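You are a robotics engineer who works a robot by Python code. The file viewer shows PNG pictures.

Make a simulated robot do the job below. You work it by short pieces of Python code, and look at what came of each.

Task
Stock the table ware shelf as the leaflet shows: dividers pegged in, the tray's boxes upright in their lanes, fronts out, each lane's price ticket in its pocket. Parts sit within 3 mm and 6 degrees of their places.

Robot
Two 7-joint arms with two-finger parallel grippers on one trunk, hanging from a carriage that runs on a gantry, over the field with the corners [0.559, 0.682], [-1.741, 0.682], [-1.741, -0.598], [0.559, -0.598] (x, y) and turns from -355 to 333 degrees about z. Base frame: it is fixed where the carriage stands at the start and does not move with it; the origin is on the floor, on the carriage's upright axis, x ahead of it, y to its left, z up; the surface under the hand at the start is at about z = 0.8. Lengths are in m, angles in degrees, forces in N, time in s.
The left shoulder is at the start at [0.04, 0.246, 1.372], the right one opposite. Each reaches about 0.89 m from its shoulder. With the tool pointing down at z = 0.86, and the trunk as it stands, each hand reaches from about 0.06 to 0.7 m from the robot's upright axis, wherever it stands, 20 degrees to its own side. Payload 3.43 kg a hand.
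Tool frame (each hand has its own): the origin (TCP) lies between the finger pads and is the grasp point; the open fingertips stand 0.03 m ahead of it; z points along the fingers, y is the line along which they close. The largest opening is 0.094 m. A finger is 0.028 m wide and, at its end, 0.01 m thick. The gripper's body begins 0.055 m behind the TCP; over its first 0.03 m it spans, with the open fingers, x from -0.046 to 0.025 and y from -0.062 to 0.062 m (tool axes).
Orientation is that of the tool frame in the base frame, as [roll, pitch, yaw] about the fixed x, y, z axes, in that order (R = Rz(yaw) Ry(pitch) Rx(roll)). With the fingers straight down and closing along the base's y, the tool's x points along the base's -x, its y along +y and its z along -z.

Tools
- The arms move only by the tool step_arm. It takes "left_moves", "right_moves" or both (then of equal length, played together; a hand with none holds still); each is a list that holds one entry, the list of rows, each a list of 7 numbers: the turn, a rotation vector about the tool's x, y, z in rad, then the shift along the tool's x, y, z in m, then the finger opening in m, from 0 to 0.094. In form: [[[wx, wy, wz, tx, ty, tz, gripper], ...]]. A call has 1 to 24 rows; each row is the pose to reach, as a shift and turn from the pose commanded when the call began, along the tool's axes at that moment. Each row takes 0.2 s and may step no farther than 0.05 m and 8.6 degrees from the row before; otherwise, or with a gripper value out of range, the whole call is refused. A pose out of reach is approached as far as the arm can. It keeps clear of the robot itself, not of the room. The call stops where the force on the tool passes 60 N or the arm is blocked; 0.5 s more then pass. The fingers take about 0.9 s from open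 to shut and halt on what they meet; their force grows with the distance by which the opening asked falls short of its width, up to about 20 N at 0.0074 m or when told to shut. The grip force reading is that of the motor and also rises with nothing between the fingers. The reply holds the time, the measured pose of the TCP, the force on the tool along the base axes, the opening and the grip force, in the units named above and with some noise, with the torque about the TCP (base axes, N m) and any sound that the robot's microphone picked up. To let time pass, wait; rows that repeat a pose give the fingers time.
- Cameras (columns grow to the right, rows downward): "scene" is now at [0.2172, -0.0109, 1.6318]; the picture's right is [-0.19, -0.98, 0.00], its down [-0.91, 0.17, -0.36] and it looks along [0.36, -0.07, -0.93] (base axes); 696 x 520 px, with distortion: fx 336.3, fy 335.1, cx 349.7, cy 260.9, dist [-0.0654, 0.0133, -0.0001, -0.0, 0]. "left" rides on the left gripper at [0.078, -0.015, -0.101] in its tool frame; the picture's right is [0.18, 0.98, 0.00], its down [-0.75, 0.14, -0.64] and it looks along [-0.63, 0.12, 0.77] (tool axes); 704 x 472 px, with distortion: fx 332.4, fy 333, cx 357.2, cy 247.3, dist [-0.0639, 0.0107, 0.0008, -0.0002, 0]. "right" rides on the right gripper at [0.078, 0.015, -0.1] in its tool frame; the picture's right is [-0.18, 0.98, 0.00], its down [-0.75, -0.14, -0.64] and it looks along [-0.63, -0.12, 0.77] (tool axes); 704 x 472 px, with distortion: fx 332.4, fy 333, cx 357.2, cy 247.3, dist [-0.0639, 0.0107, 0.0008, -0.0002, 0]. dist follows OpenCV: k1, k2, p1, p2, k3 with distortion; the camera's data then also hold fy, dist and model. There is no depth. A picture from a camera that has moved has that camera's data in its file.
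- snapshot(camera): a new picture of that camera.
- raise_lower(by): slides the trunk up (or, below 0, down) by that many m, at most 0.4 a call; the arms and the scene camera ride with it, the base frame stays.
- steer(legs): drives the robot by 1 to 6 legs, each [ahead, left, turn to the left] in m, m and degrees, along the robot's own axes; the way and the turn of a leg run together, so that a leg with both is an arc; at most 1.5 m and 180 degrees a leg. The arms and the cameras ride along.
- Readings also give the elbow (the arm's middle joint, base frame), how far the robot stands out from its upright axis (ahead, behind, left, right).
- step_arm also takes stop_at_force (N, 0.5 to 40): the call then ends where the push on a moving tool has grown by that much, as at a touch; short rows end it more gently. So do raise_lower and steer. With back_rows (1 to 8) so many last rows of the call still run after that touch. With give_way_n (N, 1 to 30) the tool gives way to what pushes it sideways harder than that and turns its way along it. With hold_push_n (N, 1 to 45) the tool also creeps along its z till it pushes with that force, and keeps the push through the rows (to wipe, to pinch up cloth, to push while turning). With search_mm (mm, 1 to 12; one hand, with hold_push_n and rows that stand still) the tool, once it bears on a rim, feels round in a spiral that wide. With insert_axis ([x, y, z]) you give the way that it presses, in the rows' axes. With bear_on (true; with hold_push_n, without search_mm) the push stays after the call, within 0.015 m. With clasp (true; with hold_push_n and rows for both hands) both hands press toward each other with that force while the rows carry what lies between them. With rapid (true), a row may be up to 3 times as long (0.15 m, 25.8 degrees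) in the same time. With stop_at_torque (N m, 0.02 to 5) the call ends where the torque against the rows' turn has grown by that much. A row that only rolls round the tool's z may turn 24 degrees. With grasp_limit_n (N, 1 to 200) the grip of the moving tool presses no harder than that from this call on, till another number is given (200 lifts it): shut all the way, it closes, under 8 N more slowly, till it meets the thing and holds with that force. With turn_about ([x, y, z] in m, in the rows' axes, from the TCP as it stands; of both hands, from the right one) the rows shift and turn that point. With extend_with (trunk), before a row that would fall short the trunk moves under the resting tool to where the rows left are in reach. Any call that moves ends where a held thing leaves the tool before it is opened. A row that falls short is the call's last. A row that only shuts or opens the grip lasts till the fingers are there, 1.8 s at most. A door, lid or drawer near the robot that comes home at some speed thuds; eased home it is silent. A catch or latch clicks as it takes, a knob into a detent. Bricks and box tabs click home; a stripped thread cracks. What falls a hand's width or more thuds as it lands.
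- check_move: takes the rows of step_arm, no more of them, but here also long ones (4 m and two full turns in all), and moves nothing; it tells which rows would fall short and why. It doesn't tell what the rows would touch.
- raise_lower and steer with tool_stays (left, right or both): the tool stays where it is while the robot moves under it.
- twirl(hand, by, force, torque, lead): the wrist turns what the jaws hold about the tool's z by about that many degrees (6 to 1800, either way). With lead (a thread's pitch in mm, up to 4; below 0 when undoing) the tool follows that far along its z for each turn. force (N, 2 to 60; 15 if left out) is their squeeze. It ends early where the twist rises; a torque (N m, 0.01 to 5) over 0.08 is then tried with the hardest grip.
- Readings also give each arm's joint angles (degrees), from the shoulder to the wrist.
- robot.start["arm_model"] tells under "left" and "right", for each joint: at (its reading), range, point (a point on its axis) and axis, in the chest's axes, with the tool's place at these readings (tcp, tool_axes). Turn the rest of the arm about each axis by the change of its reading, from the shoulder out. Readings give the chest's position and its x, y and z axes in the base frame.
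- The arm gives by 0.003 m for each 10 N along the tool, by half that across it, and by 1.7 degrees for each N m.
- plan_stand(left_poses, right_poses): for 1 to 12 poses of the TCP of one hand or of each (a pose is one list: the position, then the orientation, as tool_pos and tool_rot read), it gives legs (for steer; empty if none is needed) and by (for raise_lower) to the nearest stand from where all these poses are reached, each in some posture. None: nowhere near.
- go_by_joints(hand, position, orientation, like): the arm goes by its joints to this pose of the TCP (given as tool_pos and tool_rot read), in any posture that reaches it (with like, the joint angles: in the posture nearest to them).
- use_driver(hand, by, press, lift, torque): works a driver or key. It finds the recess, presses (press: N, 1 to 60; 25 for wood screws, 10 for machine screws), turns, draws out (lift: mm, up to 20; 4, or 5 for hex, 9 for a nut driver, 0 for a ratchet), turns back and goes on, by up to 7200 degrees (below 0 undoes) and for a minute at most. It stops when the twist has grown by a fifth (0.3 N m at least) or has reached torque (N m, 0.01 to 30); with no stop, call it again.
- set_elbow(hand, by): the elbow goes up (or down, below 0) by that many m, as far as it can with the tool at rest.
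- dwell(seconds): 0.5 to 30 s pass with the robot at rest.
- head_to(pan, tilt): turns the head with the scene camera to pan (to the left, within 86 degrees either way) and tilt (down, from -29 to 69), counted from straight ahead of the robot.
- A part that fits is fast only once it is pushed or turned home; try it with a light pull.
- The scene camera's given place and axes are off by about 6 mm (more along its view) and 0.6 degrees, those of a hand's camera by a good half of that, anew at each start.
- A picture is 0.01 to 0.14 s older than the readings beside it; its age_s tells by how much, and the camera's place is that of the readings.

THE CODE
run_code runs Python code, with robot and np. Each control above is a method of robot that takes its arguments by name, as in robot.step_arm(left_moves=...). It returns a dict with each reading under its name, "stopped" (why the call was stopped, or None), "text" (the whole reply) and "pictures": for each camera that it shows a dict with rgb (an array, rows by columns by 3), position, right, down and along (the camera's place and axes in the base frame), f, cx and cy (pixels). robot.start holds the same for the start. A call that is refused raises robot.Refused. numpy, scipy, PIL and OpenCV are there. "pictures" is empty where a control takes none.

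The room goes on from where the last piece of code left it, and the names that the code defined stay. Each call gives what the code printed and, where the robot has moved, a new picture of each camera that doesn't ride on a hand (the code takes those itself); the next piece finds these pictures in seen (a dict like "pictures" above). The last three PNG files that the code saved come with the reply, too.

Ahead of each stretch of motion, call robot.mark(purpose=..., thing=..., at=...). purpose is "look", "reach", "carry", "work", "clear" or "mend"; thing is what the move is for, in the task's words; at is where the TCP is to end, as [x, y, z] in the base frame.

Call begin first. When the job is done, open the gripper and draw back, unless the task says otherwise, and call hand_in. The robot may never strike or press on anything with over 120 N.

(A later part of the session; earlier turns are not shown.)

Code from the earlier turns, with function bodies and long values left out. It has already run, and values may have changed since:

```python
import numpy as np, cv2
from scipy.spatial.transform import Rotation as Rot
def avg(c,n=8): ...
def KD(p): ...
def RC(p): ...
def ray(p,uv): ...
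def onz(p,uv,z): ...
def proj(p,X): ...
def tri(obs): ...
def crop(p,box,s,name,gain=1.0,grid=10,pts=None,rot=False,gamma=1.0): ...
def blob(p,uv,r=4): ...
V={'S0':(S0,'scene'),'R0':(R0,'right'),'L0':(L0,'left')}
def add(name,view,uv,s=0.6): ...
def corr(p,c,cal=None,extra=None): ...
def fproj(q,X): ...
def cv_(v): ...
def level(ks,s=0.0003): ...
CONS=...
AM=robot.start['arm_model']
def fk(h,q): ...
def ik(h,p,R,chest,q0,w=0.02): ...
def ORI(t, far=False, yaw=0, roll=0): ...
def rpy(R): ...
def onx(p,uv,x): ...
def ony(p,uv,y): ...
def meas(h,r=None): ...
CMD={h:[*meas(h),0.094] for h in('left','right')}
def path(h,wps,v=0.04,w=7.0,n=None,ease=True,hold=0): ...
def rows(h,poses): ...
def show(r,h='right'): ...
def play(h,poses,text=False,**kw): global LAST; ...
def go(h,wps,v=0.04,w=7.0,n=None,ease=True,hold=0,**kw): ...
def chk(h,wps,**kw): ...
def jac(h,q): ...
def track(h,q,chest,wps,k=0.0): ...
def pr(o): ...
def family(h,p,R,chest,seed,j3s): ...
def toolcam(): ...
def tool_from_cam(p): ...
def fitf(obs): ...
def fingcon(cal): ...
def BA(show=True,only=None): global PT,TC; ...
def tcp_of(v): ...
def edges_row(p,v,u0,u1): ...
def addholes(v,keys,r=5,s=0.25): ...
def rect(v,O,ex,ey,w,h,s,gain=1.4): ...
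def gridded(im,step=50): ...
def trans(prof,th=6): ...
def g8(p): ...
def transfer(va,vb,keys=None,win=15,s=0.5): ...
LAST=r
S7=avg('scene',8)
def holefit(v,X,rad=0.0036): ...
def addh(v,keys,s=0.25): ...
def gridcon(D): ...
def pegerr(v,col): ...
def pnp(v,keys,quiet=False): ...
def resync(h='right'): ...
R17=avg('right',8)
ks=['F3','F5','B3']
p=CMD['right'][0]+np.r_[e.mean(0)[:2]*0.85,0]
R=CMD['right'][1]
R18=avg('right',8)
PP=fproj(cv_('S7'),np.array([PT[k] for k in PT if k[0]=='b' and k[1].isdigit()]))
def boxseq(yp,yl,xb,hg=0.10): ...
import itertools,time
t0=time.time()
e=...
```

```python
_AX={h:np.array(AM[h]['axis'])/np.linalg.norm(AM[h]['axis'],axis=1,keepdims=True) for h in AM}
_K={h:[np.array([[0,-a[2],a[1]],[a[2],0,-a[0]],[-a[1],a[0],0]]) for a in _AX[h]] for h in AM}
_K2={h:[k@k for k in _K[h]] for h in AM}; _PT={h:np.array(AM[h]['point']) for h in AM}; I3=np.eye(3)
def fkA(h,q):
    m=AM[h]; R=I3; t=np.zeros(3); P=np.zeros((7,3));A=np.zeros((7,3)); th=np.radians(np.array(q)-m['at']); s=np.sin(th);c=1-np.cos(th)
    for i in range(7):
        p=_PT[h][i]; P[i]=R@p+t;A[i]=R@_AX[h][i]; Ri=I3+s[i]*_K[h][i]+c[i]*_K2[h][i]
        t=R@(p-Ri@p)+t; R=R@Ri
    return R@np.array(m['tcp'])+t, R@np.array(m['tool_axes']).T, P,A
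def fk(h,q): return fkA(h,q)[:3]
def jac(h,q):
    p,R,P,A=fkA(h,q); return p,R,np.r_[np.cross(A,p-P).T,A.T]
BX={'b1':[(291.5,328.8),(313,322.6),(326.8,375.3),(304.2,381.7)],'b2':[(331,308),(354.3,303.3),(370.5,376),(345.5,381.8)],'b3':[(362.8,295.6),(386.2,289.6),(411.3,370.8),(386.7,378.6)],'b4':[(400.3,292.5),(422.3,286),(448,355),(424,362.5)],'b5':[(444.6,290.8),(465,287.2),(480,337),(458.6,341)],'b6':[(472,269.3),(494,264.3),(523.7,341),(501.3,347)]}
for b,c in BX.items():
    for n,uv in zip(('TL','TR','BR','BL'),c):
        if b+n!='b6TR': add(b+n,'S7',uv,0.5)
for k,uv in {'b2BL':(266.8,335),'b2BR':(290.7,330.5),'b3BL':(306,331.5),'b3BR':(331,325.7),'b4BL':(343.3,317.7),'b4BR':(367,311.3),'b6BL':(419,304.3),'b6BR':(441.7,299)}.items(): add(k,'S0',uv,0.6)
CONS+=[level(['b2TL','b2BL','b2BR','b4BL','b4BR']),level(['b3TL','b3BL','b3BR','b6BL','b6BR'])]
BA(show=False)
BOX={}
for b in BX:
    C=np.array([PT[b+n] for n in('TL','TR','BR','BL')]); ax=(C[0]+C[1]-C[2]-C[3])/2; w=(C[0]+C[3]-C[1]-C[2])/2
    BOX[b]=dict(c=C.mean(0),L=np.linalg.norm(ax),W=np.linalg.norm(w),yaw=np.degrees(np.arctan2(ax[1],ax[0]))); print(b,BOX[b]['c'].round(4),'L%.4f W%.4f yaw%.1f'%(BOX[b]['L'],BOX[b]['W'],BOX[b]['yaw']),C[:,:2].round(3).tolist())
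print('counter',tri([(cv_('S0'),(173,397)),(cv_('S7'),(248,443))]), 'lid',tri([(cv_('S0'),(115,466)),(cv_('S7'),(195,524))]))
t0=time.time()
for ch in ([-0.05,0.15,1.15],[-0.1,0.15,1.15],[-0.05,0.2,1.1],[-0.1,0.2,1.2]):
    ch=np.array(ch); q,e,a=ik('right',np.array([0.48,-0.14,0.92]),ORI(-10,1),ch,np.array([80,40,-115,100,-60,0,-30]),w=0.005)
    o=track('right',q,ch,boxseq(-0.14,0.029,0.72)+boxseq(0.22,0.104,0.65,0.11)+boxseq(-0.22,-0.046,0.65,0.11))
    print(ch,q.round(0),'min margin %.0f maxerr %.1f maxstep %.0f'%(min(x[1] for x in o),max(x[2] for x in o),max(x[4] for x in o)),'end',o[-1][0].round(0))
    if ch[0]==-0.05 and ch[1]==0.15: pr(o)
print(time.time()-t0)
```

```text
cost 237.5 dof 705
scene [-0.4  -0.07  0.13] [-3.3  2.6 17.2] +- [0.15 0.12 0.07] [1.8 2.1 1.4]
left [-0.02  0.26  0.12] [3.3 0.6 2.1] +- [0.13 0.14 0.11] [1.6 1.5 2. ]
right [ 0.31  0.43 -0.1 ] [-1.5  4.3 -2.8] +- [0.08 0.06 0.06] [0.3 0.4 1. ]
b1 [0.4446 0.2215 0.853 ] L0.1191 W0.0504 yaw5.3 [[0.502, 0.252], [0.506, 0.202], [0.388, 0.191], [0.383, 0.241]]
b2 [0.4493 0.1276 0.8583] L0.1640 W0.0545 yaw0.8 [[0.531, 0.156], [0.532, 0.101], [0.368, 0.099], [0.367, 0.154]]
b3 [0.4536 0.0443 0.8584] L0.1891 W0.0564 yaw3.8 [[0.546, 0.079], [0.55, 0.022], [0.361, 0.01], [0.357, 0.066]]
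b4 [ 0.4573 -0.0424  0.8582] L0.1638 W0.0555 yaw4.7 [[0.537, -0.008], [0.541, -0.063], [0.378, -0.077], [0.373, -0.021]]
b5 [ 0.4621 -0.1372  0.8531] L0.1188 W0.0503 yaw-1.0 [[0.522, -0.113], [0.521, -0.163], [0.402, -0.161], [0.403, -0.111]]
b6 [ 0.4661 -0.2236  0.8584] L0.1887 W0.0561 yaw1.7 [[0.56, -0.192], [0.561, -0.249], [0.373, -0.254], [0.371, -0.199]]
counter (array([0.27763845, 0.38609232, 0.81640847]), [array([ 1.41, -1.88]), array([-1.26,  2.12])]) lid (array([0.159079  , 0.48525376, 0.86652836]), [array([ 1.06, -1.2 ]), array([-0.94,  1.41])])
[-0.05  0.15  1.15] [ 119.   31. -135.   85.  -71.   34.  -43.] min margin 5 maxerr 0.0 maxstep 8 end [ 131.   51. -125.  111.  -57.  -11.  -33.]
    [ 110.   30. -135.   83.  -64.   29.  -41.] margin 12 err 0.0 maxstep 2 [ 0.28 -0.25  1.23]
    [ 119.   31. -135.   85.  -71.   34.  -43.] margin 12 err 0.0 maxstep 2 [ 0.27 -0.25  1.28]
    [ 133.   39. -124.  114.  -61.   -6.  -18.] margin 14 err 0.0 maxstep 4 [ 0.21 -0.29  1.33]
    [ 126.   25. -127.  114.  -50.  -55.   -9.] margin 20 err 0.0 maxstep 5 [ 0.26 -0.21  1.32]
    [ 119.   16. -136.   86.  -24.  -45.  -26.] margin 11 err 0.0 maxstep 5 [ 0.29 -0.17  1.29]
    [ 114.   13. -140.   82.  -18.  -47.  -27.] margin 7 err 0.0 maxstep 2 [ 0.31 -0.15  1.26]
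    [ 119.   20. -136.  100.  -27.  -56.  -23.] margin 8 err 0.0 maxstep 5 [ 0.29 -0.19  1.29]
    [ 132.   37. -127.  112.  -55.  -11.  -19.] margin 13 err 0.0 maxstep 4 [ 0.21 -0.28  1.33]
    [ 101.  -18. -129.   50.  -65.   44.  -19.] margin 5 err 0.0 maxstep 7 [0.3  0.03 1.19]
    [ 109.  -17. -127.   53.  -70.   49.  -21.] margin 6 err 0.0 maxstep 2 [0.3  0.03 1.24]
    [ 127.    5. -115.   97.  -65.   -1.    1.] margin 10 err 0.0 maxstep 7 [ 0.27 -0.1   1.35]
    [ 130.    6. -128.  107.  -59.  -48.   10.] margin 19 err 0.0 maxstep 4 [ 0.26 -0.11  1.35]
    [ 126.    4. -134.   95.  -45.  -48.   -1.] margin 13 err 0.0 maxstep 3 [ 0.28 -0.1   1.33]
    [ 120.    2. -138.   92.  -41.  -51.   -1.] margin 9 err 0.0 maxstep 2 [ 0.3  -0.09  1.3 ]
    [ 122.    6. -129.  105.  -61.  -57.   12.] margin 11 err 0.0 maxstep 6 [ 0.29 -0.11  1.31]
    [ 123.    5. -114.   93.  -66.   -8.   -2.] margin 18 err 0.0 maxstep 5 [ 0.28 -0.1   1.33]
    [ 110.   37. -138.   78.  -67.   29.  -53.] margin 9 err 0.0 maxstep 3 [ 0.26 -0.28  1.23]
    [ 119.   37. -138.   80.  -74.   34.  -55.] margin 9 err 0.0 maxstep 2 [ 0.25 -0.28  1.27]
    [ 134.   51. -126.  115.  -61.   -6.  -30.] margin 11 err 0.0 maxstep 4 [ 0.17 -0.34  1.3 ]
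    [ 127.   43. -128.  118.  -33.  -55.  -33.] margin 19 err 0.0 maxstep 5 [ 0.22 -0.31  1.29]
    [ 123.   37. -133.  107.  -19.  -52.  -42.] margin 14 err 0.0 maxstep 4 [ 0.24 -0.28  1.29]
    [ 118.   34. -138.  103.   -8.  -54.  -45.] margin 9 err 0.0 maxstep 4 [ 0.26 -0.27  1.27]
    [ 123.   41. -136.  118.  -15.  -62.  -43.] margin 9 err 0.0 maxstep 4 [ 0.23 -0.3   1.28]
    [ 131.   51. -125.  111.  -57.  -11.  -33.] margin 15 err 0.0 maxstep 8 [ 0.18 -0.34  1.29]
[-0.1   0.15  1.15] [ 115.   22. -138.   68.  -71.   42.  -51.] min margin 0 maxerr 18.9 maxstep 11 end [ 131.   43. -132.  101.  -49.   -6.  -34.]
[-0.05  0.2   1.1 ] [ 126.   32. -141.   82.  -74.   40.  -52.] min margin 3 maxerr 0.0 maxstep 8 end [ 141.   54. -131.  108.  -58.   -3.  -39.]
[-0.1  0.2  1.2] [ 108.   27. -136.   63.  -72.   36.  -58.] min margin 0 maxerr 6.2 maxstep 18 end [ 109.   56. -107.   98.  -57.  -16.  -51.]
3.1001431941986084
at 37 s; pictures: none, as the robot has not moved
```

```python
resync(); p,R,_=CMD['right']; CMD['right'][2]=0.03
robot.mark(purpose='clear',thing='second divider',at=(p+[-0.012,0,0.075]).tolist())
play('right',[(p,R,0.03)]+path('right',[(p+[-0.002,0,0.035],None,0.03),(p+[-0.012,0,0.075],None,0.03)],v=0.03))
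R19=avg('right',6); V['R19']=(R19,'right')
crop(R19,(0,0,704,330),2.2,'a.png',1.4,grid=50)
robot.mark(purpose='reach',thing='blue box (salt shaker), back row',at=[0.497,-0.138,0.838])
def steer(leg,**kw):
    global LAST
    a=np.array(LAST['robot x, y, heading']); r=robot.steer(legs=[leg],**kw); LAST=r; b=np.array(r['robot x, y, heading'])
    Rz=Rot.from_euler('z',b[2]-a[2],degrees=True).as_matrix()
    for h in CMD:
        if kw.get('tool_stays') in (h,'both'): continue
        CMD[h][0]=Rz@(CMD[h][0]-np.r_[a[:2],0])+np.r_[b[:2],0]; CMD[h][1]=Rz@CMD[h][1]
    print(b); show(r)
steer([-0.17,0.02,0])
S20=avg('scene',8); V['S20']=(S20,'scene')
def yawR(a,t): return Rot.from_euler('y',-t,degrees=True).as_matrix()@Rot.from_euler('z',a,degrees=True).as_matrix()@ORI(0)
wp=[((0.505,-0.04,1.08),yawR(60,2),0.042),((0.50,-0.10,1.12),yawR(120,-4),0.056),((0.503,-0.138,1.135),ORI(-10,1,yaw=-1),0.07)]
chk('right',wp,w=8.2)
pr(track('right',LAST['right_joint angles'],np.array(LAST['chest position']),[(a,b) for a,b,c in wp]))
```

```text
t 39.3 stop None pos [0.6812, -0.0045, 1.0333] err mm [-1.5 -0.1 -0.1] rot err [ 0.  -0.   0.2] F [0.3, 0.2, 0.3] T [0.01, -0.01, 0.0] gap 0.0294 0.1 q [89.2, 28.9, -101.5, 87.1, -73.7, -6.9, 148.2] chest [0.1294, 0.1543, 1.369]
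[-0.0387  0.1777 -0.2   ]
t 41.0 stop None pos [0.5126, 0.0163, 1.0333] err mm [-0.6 -2.9 -0.1] rot err [ 0.  -0.   0.3] F [-0.6, -0.6, 0.1] T [0.0, 0.0, 0.01] gap 0.0294 0.0 q [89.2, 28.8, -101.5, 87.0, -73.7, -6.9, 148.1] chest [-0.0397, 0.1745, 1.3694]
24 every row is in reach
    [  99.   34. -109.   89.  -76.    6.   85.] margin 8 err 0.0 maxstep 4 [ 0.3  -0.24  1.41]
    [ 109.   36. -118.   86.  -78.   19.   17.] margin 6 err 0.0 maxstep 4 [ 0.28 -0.25  1.45]
    [ 114.   33. -130.   78.  -77.   32.  -50.] margin 7 err 0.0 maxstep 4 [ 0.28 -0.23  1.47]
at 41 s; pictures: scene, a.png
```

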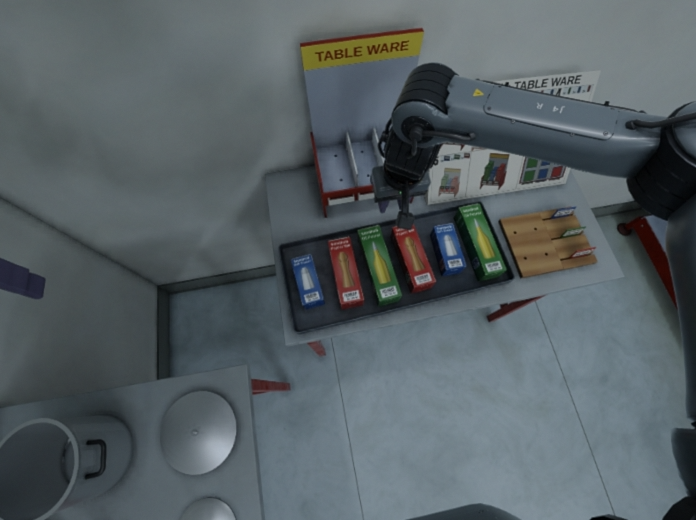

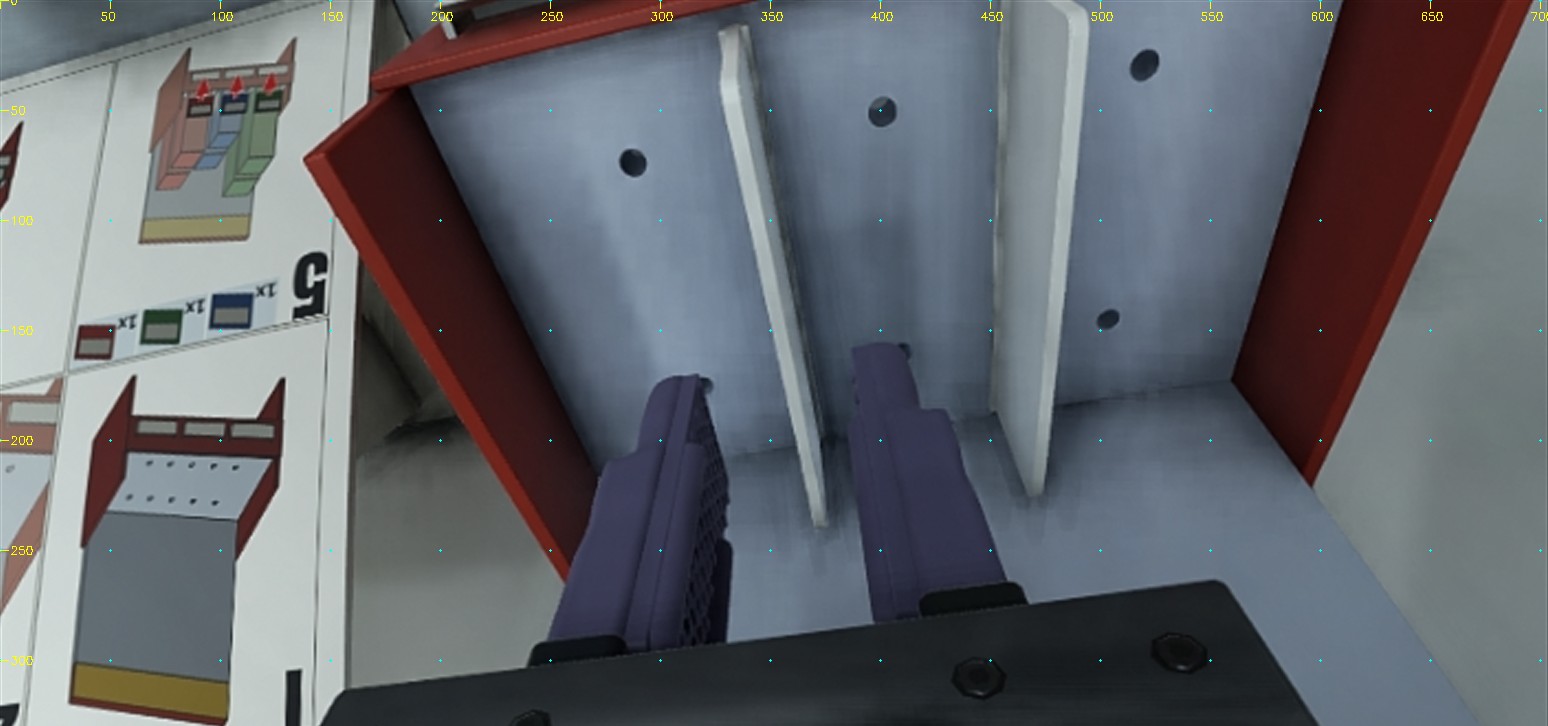

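```python
resync()
ps=path('right',wp,w=8.2,n=24); print(len(ps))
play('right',ps)
R21=avg('right',6); V['R21']=(R21,'right')
crop(R21,(0,0,704,330),2.2,'a.png',1.4,grid=50,pts=fproj(cv_('R21'),np.array(list(PT.values()))))
z0=LAST['chest position'][2]
r=robot.raise_lower(by=-0.215); LAST=r
for h in CMD: CMD[h][0]=CMD[h][0]+[0,0,r['chest position'][2]-z0]
show(r); print(r['left_tool_pos'],r['left_force'])
R22=avg('right',8); V['R22']=(R22,'right'); S22=avg('scene',8); V['S22']=(S22,'scene')
crop(R22,(0,0,704,330),2.2,'b.png',1.4,grid=50,pts=fproj(cv_('R22'),np.array(list(PT.values()))))
```

```text
25
t 46.3 stop None pos [0.5026, -0.1391, 1.1352] err mm [-0.1 -2.2  0.3] rot err [0.3  0.18 0.46] F [0.5, -0.4, -0.1] T [0.04, 0.02, -0.02] gap 0.0686 0.0 q [117.3, 31.0, -135.7, 79.8, -71.4, 35.1, -45.3] chest [-0.0386, 0.1746, 1.3697]
t 47.0 stop None pos [0.502, -0.1382, 1.1343] err mm [-1.  -0.2 -0.7] rot err [-0.  -0.2  0. ] F [0.3, 0.3, -0.2] T [-0.01, 0.0, -0.01] gap 0.0734 0.1 q [117.3, 30.8, -136.0, 79.9, -71.1, 35.0, -47.0] chest [-0.0385, 0.1747, 1.3697]
t 50.2 stop None pos [0.5032, -0.1375, 0.9194] err mm [ 0.2  0.5 -1.4] rot err [ 0.1  -0.2  -0.02] F [0.6, -0.1, -1.0] T [-0.04, 0.01, 0.04] gap 0.0694 0.1 q [117.1, 30.9, -135.9, 79.8, -71.2, 34.9, -47.1] chest [-0.04, 0.1744, 1.1555]
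[0.367, 0.586, 1.0369] [1.3, 0.3, 0.0]
at 50 s; pictures: scene, a.png, b.png
```

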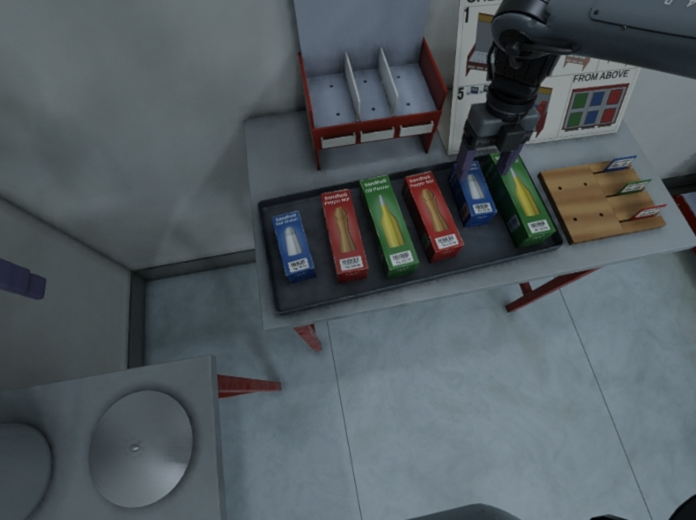

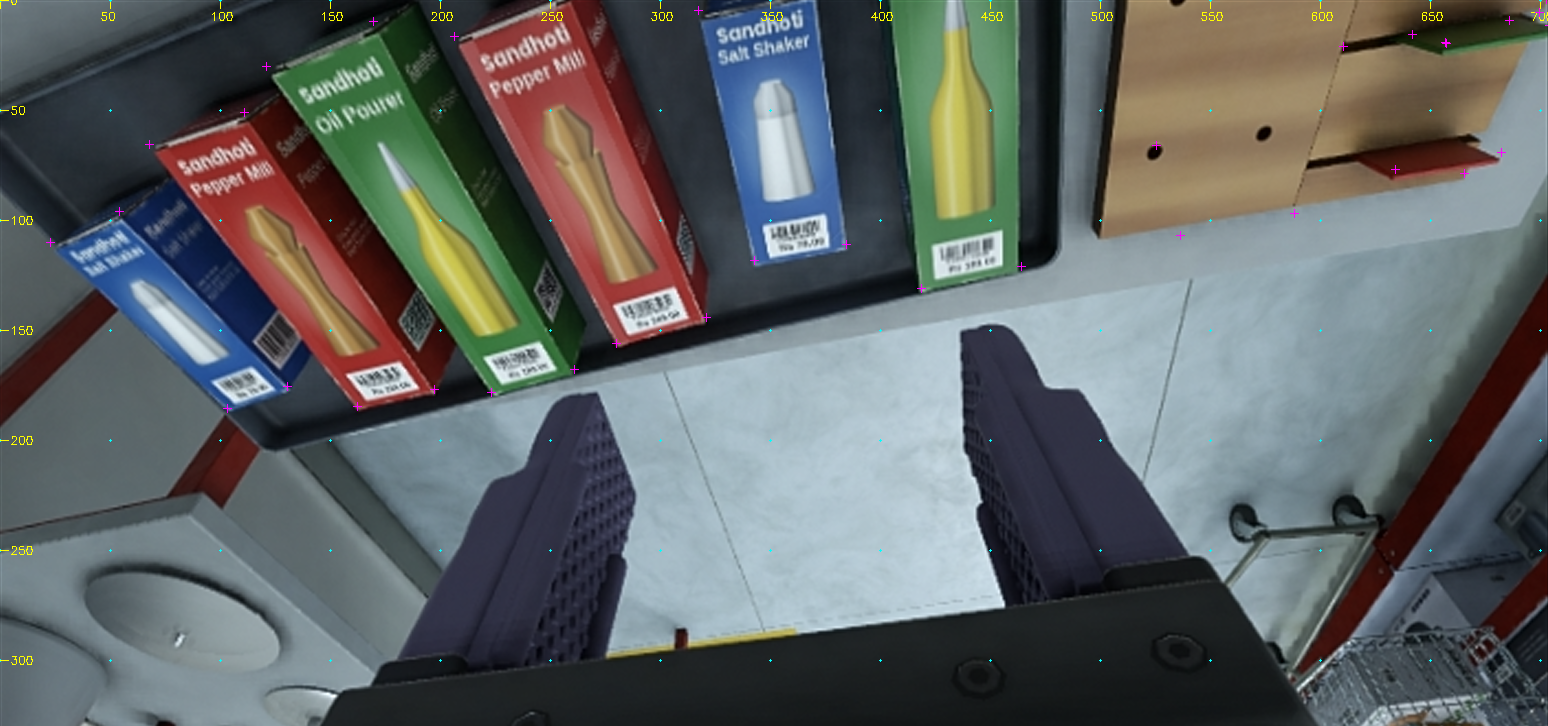

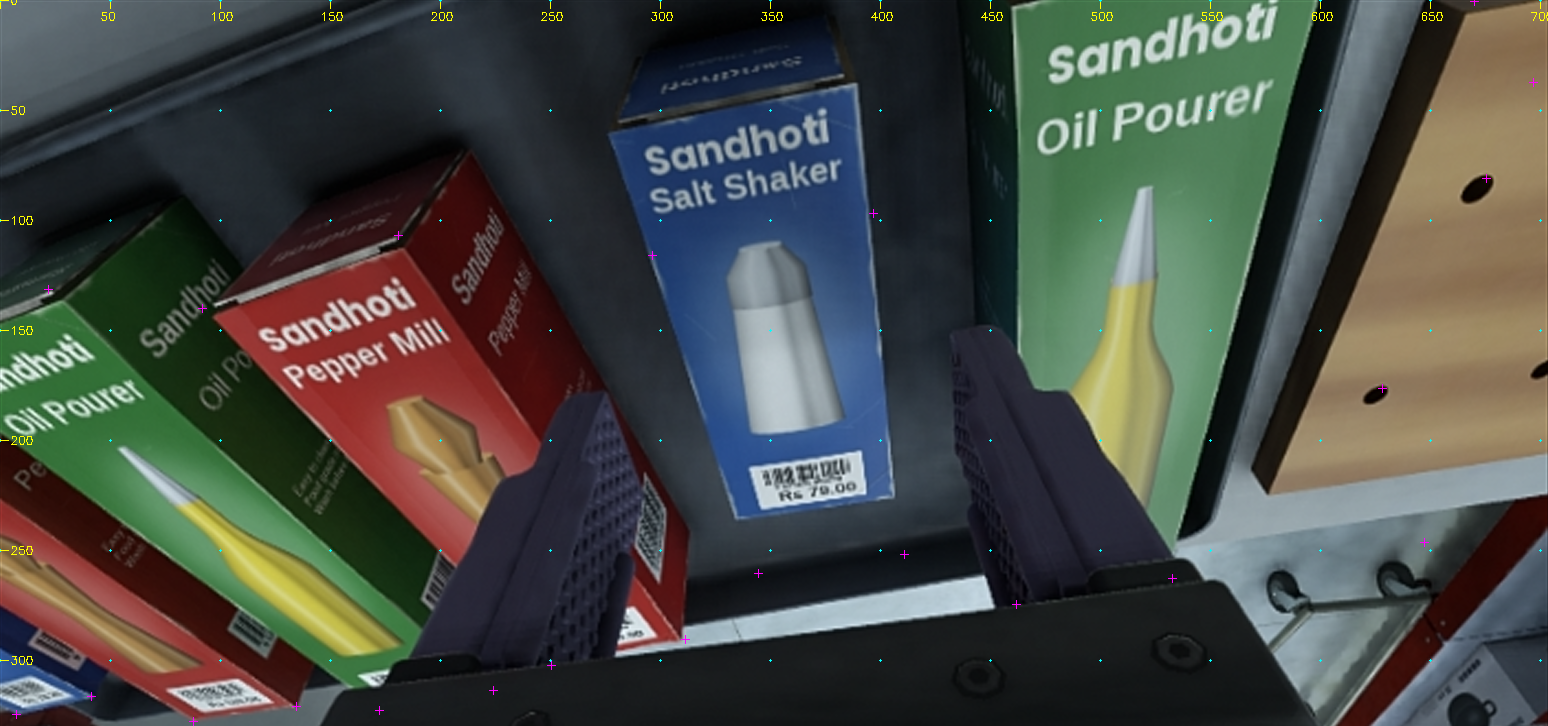

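```python
PP=np.array([PT[k] for k in PT if k[0]=='b' and k[1].isdigit()])
crop(S22,(250,125,580,320),5,'a.png',1.6,pts=fproj(cv_('S22'),PP))
crop(R21,(0,0,480,200),3.4,'b.png',1.5,grid=20,pts=fproj(cv_('R21'),PP))
crop(R22,(0,0,420,330),3.8,'c.png',1.5,grid=20,pts=fproj(cv_('R22'),PP))
print(r['text'])
```

```text
time: 50.2
left_tool_pos: [0.367, 0.586, 1.0369]
left_tool_rot: [-179.9, 0.1, 179.9]
left_force: [1.3, 0.3, 0.0]
left_ft_torque: [0.01, 0.01, 0.02]
left_finger_gap: 0.094
left_grasp_force: 0.0
left_joint angles: [-15.5, 129.6, 16.3, 115.6, -68.7, 32.2, 133.1]
left_elbow: [0.0888, 0.6758, 1.3655]
right_tool_pos: [0.5032, -0.1375, 0.9194]
right_tool_rot: [-179.9, 9.8, -1.0]
right_force: [0.6, -0.1, -1.0]
right_ft_torque: [-0.04, 0.01, 0.04]
right_finger_gap: 0.0694
right_grasp_force: 0.1
right_joint angles: [117.1, 30.9, -135.9, 79.8, -71.2, 34.9, -47.1]
right_elbow: [0.2779, -0.2265, 1.2724]
trunk travel left (down, up): [-0.307, 0.474]
robot x, y, heading: [-0.0391, 0.1721, -0.1]
stands out: [0.665, 0.094, 0.586, 0.486]
chest position: [-0.04, 0.1744, 1.1555]
chest axes: [[1.0, -0.0014, 0.0001], [0.0014, 1.0, 0.0], [-0.0001, 0.0, 1.0]]
head pan, tilt: [-10.8, 68.6]
at 50 s; pictures: a.png, b.png, c.png
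```

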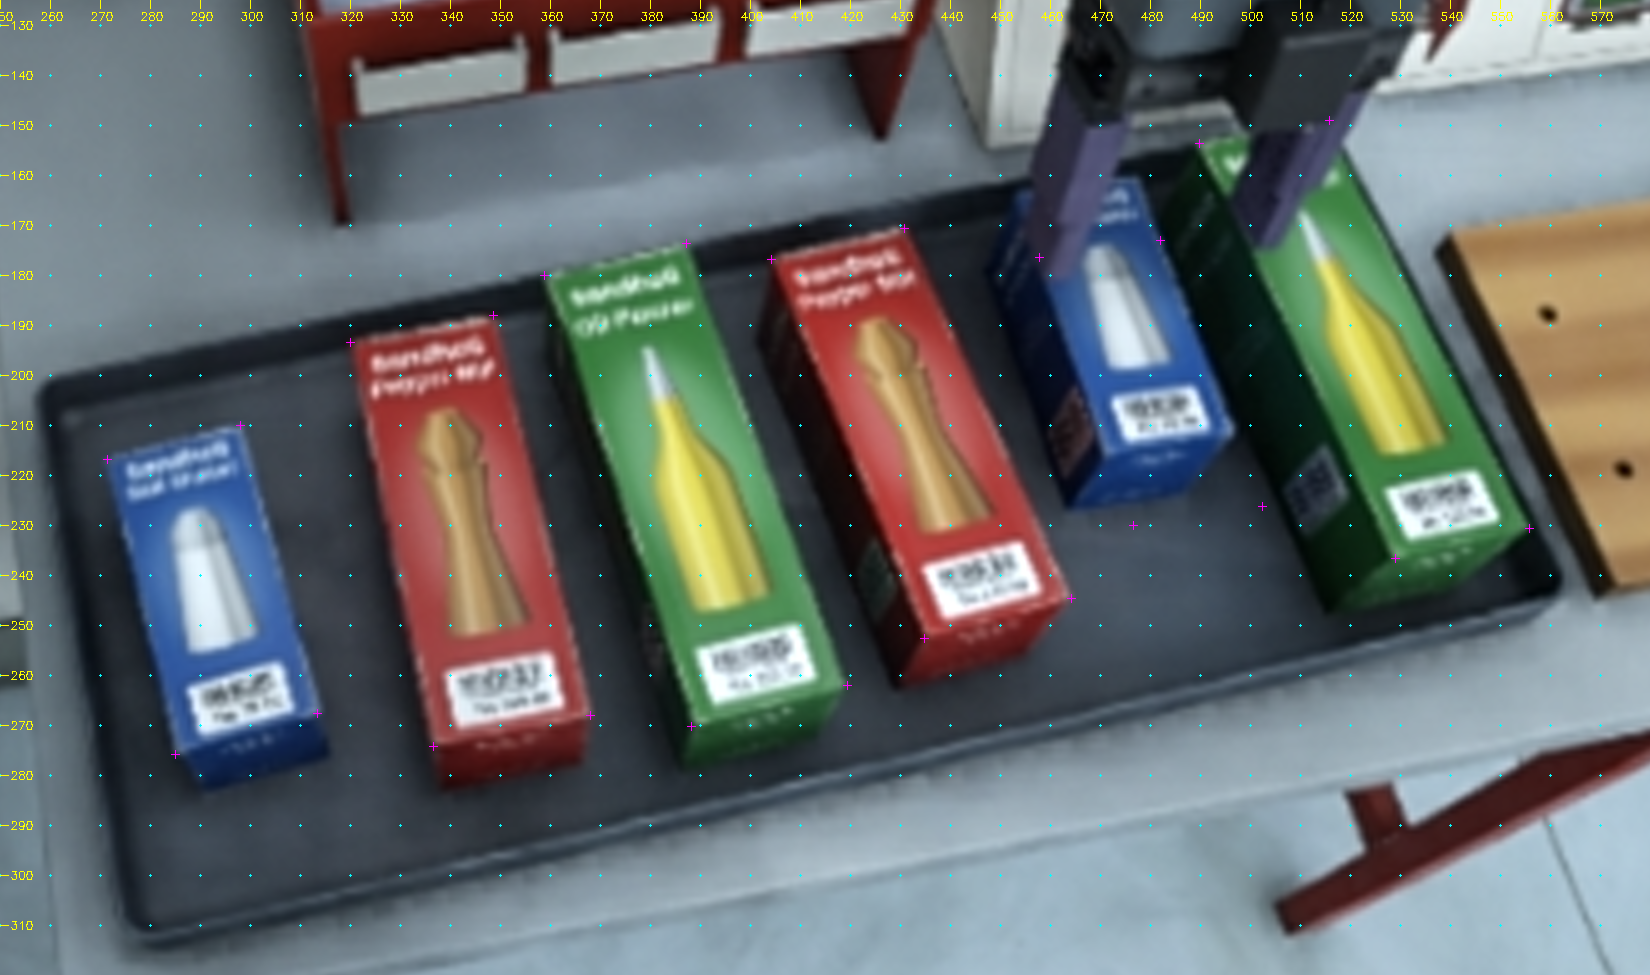

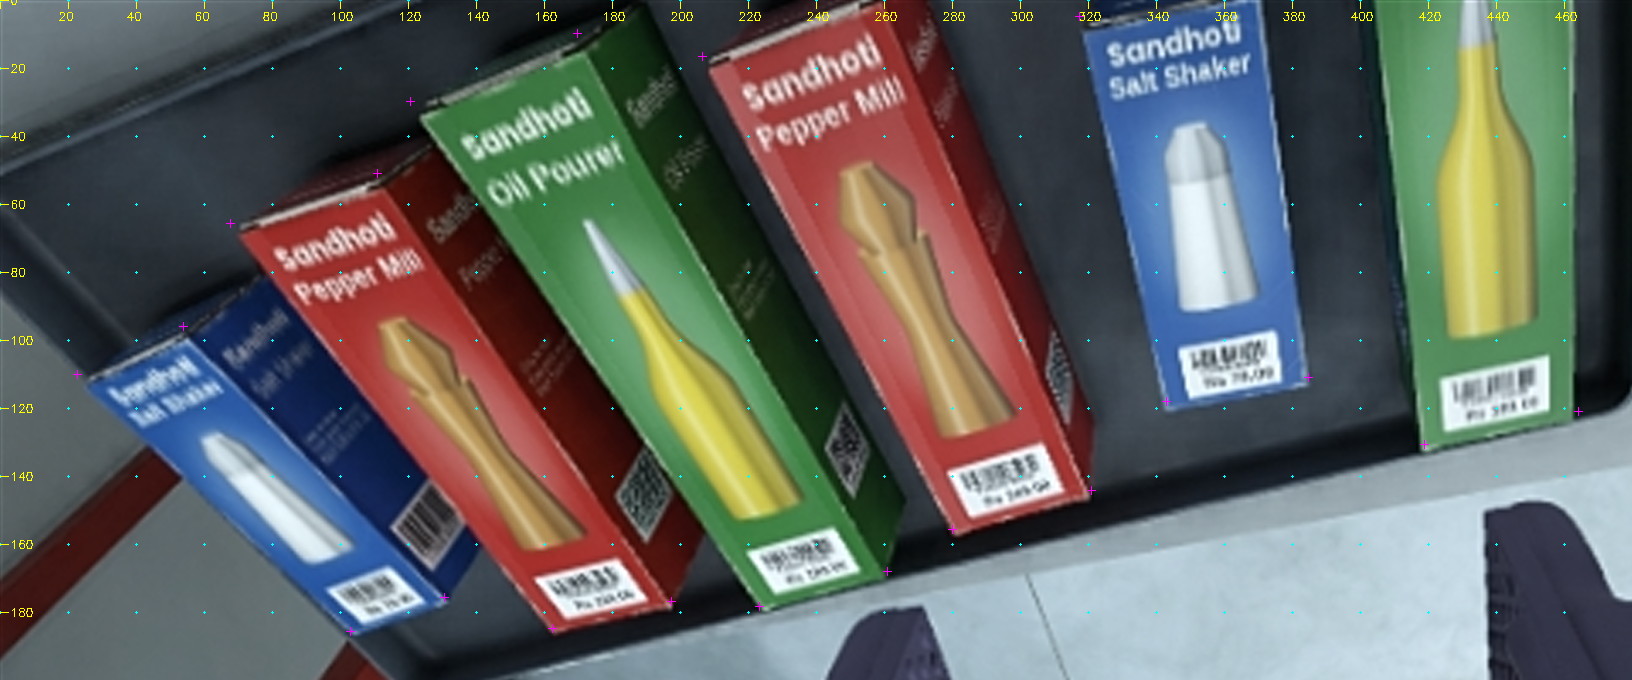

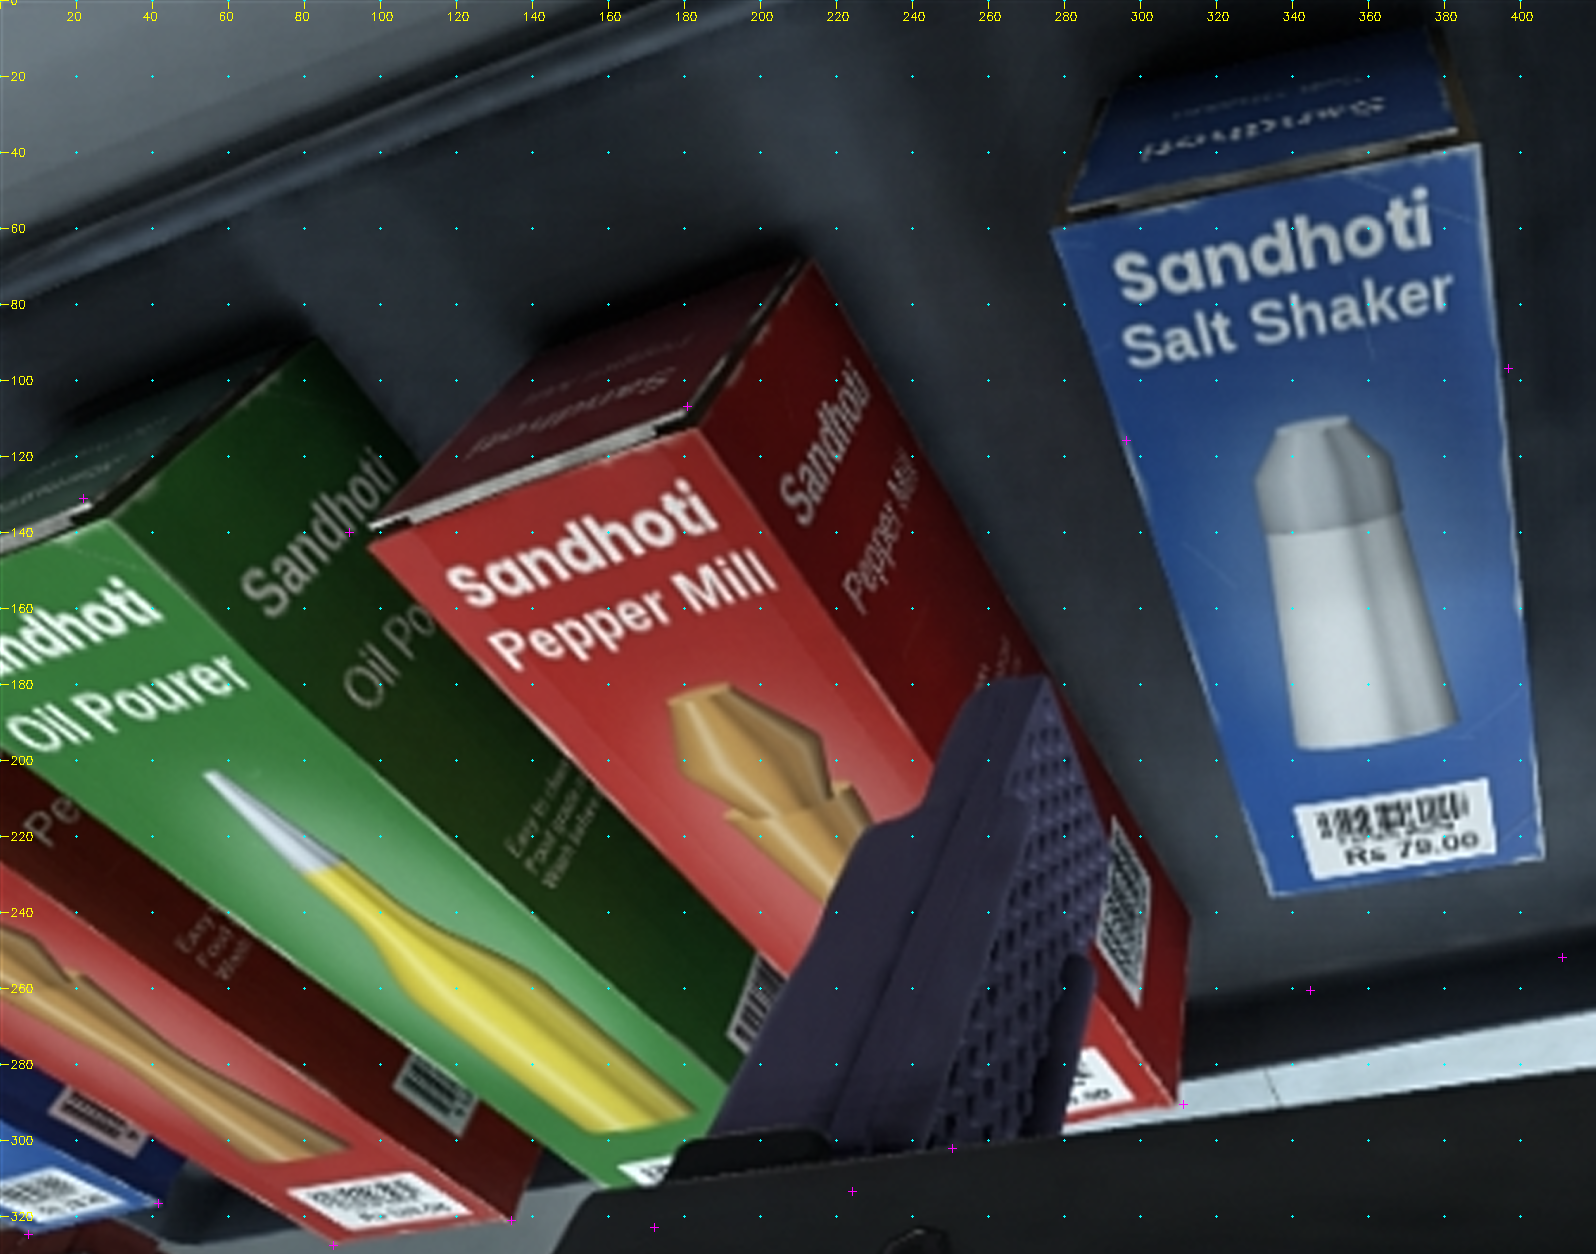

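```python
for k,uv in {'b1TL':(25,112),'b1TR':(55,99),'b1BL':(103.3,187),'b1BR':(131,177),'b2TL':(70.5,67.5),'b2TR':(113,54.7),'b2BL':(163,186),'b2BR':(197.5,177.5),'b3TL':(123.5,33.3),'b3TR':(171.5,14.3),'b3BL':(224.3,179.3),'b3BR':(260,169.3),'b4TL':(208.7,19),'b4BL':(281,157.5),'b4BR':(320.5,145.8),'b5TL':(318.8,9),'b5BL':(343,120.8),'b5BR':(384.8,113),'b6BL':(418.8,132.7),'b6BR':(463.3,123.5)}.items(): add(k,'R21',uv,0.8)
add('bhN','R21',blob(R21,(524.5,69.2),5),0.3)
for k,uv in {'b3TR':(27.5,135.5),'b4TL':(96.7,143),'b4TR':(183.3,111.3),'b4BR':(310,290.5),'b2BR':(134.5,321),'b2BL':(89,327.5)}.items(): add(k,'R22',uv,1.0)
add('bhN','R22',holefit('R22',PT['bhN']+[-0.002,0,0])[0],0.3);add('bhF','R22',holefit('R22',PT['bhF']+[-0.002,0,0])[0],0.3)
for k,uv in {'c5TL':(276.5,60),'c5TR':(389.3,37.3),'c5BL':(334.5,235.8),'c5BR':(406.3,226)}.items(): add(k,'R22',uv,0.6)
for k,uv in {'c5TR':(477.7,160.3),'c5BL':(471,215.7),'c5BR':(496.5,211.6),'c5TL':(453.5,163.7),'b1TL':(271.8,216.3),'b1TR':(297.8,210.2),'b1BL':(285,275.7),'b1BR':(313.7,267.8),'b2TL':(320.3,193),'b2TR':(348.3,188),'b2BL':(336.8,274),'b2BR':(367.8,267.7),'b3TL':(359,179.7),'b3TR':(387.3,173.6),'b3BL':(388.2,270.2),'b3BR':(419,262),'b4TL':(404.5,176.5),'b4TR':(431,170.3),'b4BL':(434.7,252.6),'b4BR':(464,244.5),'b6TL':(490,153.7),'b6BL':(529,236.5),'b6BR':(555.7,230.5),'footL':(318.5,169.5),'footR':(426,153)}.items(): add(k,'S22',uv,0.7)
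for k in('bhN','bhF'): add(k,'S22',blob(S22,fproj(cv_('S22'),PT[k][None])[0],3),0.25); add(k,'S20',blob(S20,fproj(cv_('S20'),PT[k][None])[0],3),0.25)
addholes('S22',['F1','F3','F5','B1','B3'],3,0.25)
CONS.append(level(['c5TL','c5TR','c5BL','c5BR','b1TL']))
BA(only=['c5','F3','B3','bh'])
def boxinfo(b):
    C=np.array([PT[b+n] for n in('TL','TR','BR','BL')]); ax=(C[0]+C[1]-C[2]-C[3])/2; w=(C[0]+C[3]-C[1]-C[2])/2
    BOX[b]=dict(c=C.mean(0),L=np.linalg.norm(ax),W=np.linalg.norm(w),yaw=np.degrees(np.arctan2(ax[1],ax[0]))); print(b,BOX[b]['c'].round(4),'L%.4f W%.4f yaw%.1f'%(BOX[b]['L'],BOX[b]['W'],BOX[b]['yaw']),C[:,:2].round(3).tolist())
for b in('b1','b2','b3','b4','b5','c5','b6'): boxinfo(b)
pt,Rt=tcp_of('R22'); print(pt,rpy(Rt),CMD['right'][0])
print('red box back edge',ony(cv_('R22'),[(213,67.5)],PT['b4TR'][1]))
```

```text
F1 [0.2 0.2] F3 [-0.1  0.1] F5 [-0.2  0.1] B1 [0.3 0.1] B3 [-0.   0.2] 
cost 271.5 dof 832
scene [-0.37 -0.01  0.13] [-4.2  3.6 15.6] +- [0.11 0.09 0.06] [1.3 1.5 1.1]
left [0.   0.24 0.11] [3.7 0.5 1. ] +- [0.13 0.13 0.11] [1.6 1.5 1.8]
right [ 0.33  0.42 -0.13] [-1.5  4.6 -4.6] +- [0.07 0.06 0.05] [0.3 0.4 0.6]
F3 [0.6575 0.03   0.9192] [0.4 0.3 0.7] e0.3
B3 [0.7326 0.0299 0.9193] [0.4 0.4 0.7] e0.3
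bhN [ 0.4042 -0.3384  0.8154] [0.4 0.4 0.7] e0.2
bhF [ 0.4791 -0.3385  0.8154] [0.4 0.4 0.7] e0.2
c5TL [ 0.5505 -0.1135  0.8546] [0.5 0.5 0.8] e0.2
c5TR [ 0.5493 -0.1637  0.8546] [0.5 0.4 0.8] e0.4
c5BL [ 0.433  -0.1107  0.8545] [0.8 0.6 0.8] e0.4
c5BR [ 0.4316 -0.1608  0.8546] [0.8 0.5 0.8] e0.1
b1 [0.4434 0.2219 0.8546] L0.1189 W0.0501 yaw5.2 [[0.5, 0.252], [0.505, 0.203], [0.387, 0.191], [0.381, 0.242]]
b2 [0.4482 0.128  0.8592] L0.1635 W0.0543 yaw0.6 [[0.53, 0.156], [0.53, 0.102], [0.367, 0.1], [0.366, 0.154]]
b3 [0.4523 0.0446 0.8595] L0.1886 W0.0560 yaw3.7 [[0.545, 0.079], [0.548, 0.023], [0.36, 0.011], [0.356, 0.066]]
b4 [ 0.4562 -0.0422  0.8592] L0.1636 W0.0550 yaw4.6 [[0.535, -0.008], [0.54, -0.063], [0.377, -0.076], [0.372, -0.021]]
b5 [ 0.4607 -0.1372  0.8546] L0.1186 W0.0502 yaw-1.1 [[0.52, -0.113], [0.52, -0.163], [0.401, -0.161], [0.402, -0.111]]
c5 [ 0.4911 -0.1372  0.8546] L0.1176 W0.0502 yaw-1.4 [[0.55, -0.113], [0.549, -0.164], [0.432, -0.161], [0.433, -0.111]]
b6 [ 0.4649 -0.2234  0.8595] L0.1887 W0.0559 yaw1.7 [[0.558, -0.192], [0.56, -0.249], [0.372, -0.254], [0.37, -0.199]]
[ 0.50410691 -0.13851743  0.92073801] [-179.99402369    9.68528815   -1.06972533] [ 0.503  -0.138   0.9208]
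red box back edge [[ 0.5399271  -0.06277827  0.80505726]]
at 50 s; pictures: none, as the robot has not moved
```

```python
def boxgrasp(b,hg,depth,t):
    B=BOX[b]; u=np.array([np.cos(np.radians(B['yaw'])),np.sin(np.radians(B['yaw'])),0])
    return B['c']+u*(hg-B['L']/2)-[0,0,depth], ORI(t,1,yaw=B['yaw'])
g,Rg=boxgrasp('c5',0.097,0.014,-7); off=CMD['right'][0]-pt; print(g,off)
dR=CMD['right'][1]@Rt.T; print(np.degrees(Rot.from_matrix(dR).as_rotvec()))
robot.mark(purpose='reach',thing='blue box (salt shaker), back row',at=g.tolist())
wp=[(g+off+[-0.002,0,0.048],Rg,0.063),(g+off,Rg,0.063)]
chk('right',wp,v=0.02)
go('right',wp,v=0.02,hold=1)
R23=avg('right',6); V['R23']=(R23,'right'); print(tcp_of('R23')[0])
crop(R23,(0,0,704,330),2.2,'a.png',1.6,grid=50,pts=fproj(cv_('R23'),np.array([PT[k] for k in PT if k[:2] in('c5','b4','b6','bh')])))
```

```text
[ 0.52925329 -0.13810735  0.84060897] [-1.10690996e-03  5.17428073e-04  6.19894249e-05]
[-2.03452719e-04  3.14766884e-01  7.07467659e-02]
7 every row is in reach
t 52.0 stop None pos [0.5295, -0.1397, 0.8392] err mm [ 1.4 -2.1 -1.5] rot err [-0.1   0.   -0.01] F [-0.3, 0.4, -0.9] T [0.01, -0.01, 0.03] gap 0.0626 0.0 q [104.4, 30.3, -129.9, 71.2, -68.3, 26.5, -49.1] chest [-0.0402, 0.1744, 1.1545]
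[ 0.52917958 -0.13820596  0.83924357]
at 52 s; pictures: scene, a.png
```

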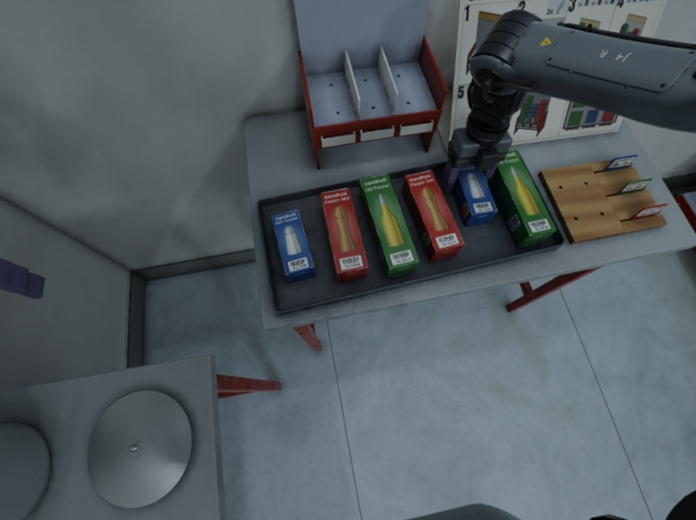

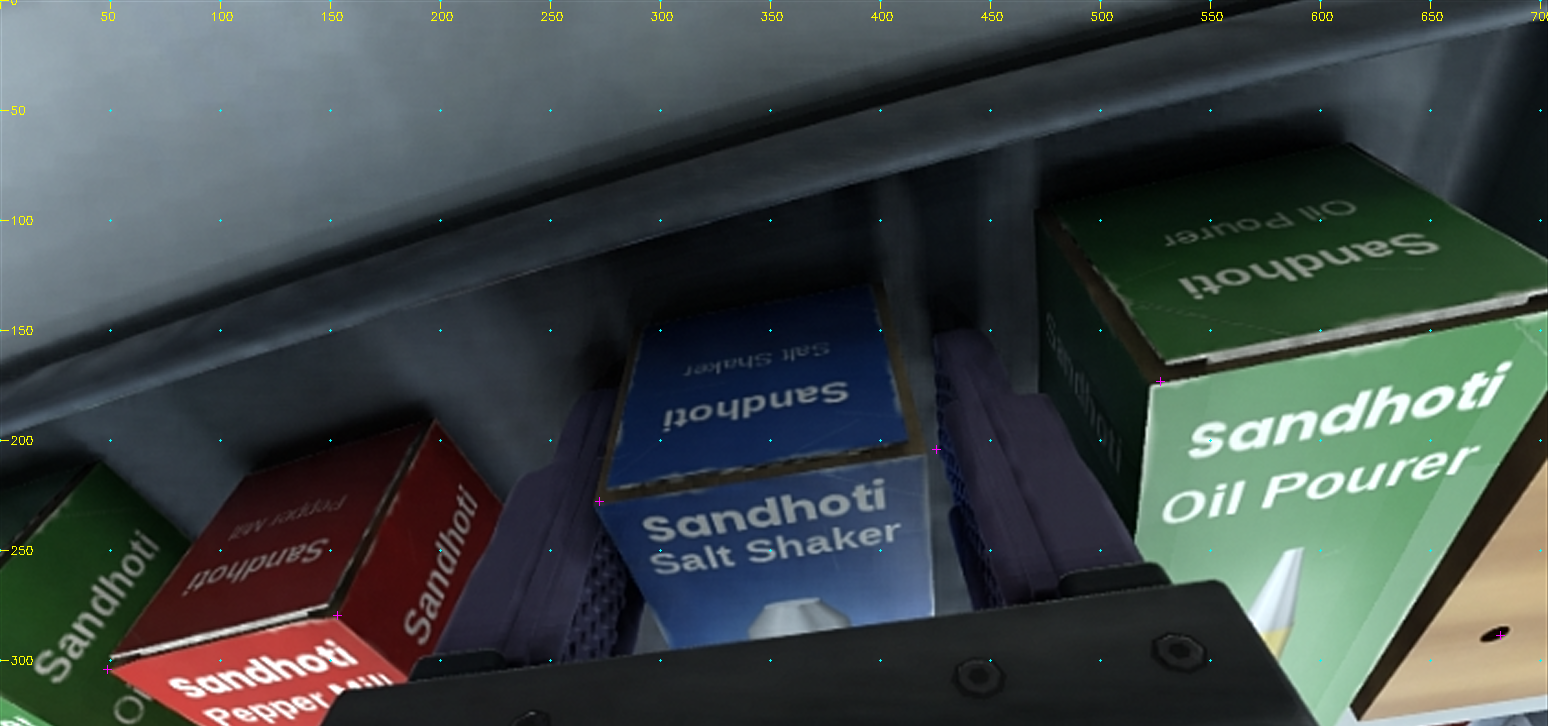

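```python
p,R,_=CMD['right']; p=p+[0,0.0005,0.0005]
play('right',[(p,R,0.03)])
R24=avg('right',6); V['R24']=(R24,'right'); print(tcp_of('R24')[0])
crop(R24,(250,110,450,300),7,'a.png',2.0)
S24=avg('scene',6); V['S24']=(S24,'scene'); crop(S24,(420,90,560,250),8,'b.png',1.7,pts=fproj(cv_('S24'),np.array([PT[k] for k in PT if k[:2] in('c5','b4','b6','bh')])))
```

```text
t 52.8 stop None pos [0.5302, -0.1389, 0.8413] err mm [ 2.1 -1.8  0.1] rot err [-0.1   0.   -0.01] F [0.6, -0.9, 0.7] T [0.03, 0.03, 0.0] gap 0.0535 19.8 q [104.4, 30.0, -130.0, 70.9, -68.4, 26.7, -49.2] chest [-0.0399, 0.1743, 1.1545]
[ 0.52976131 -0.13848582  0.84166394]
at 53 s; pictures: scene, a.png, b.png
```

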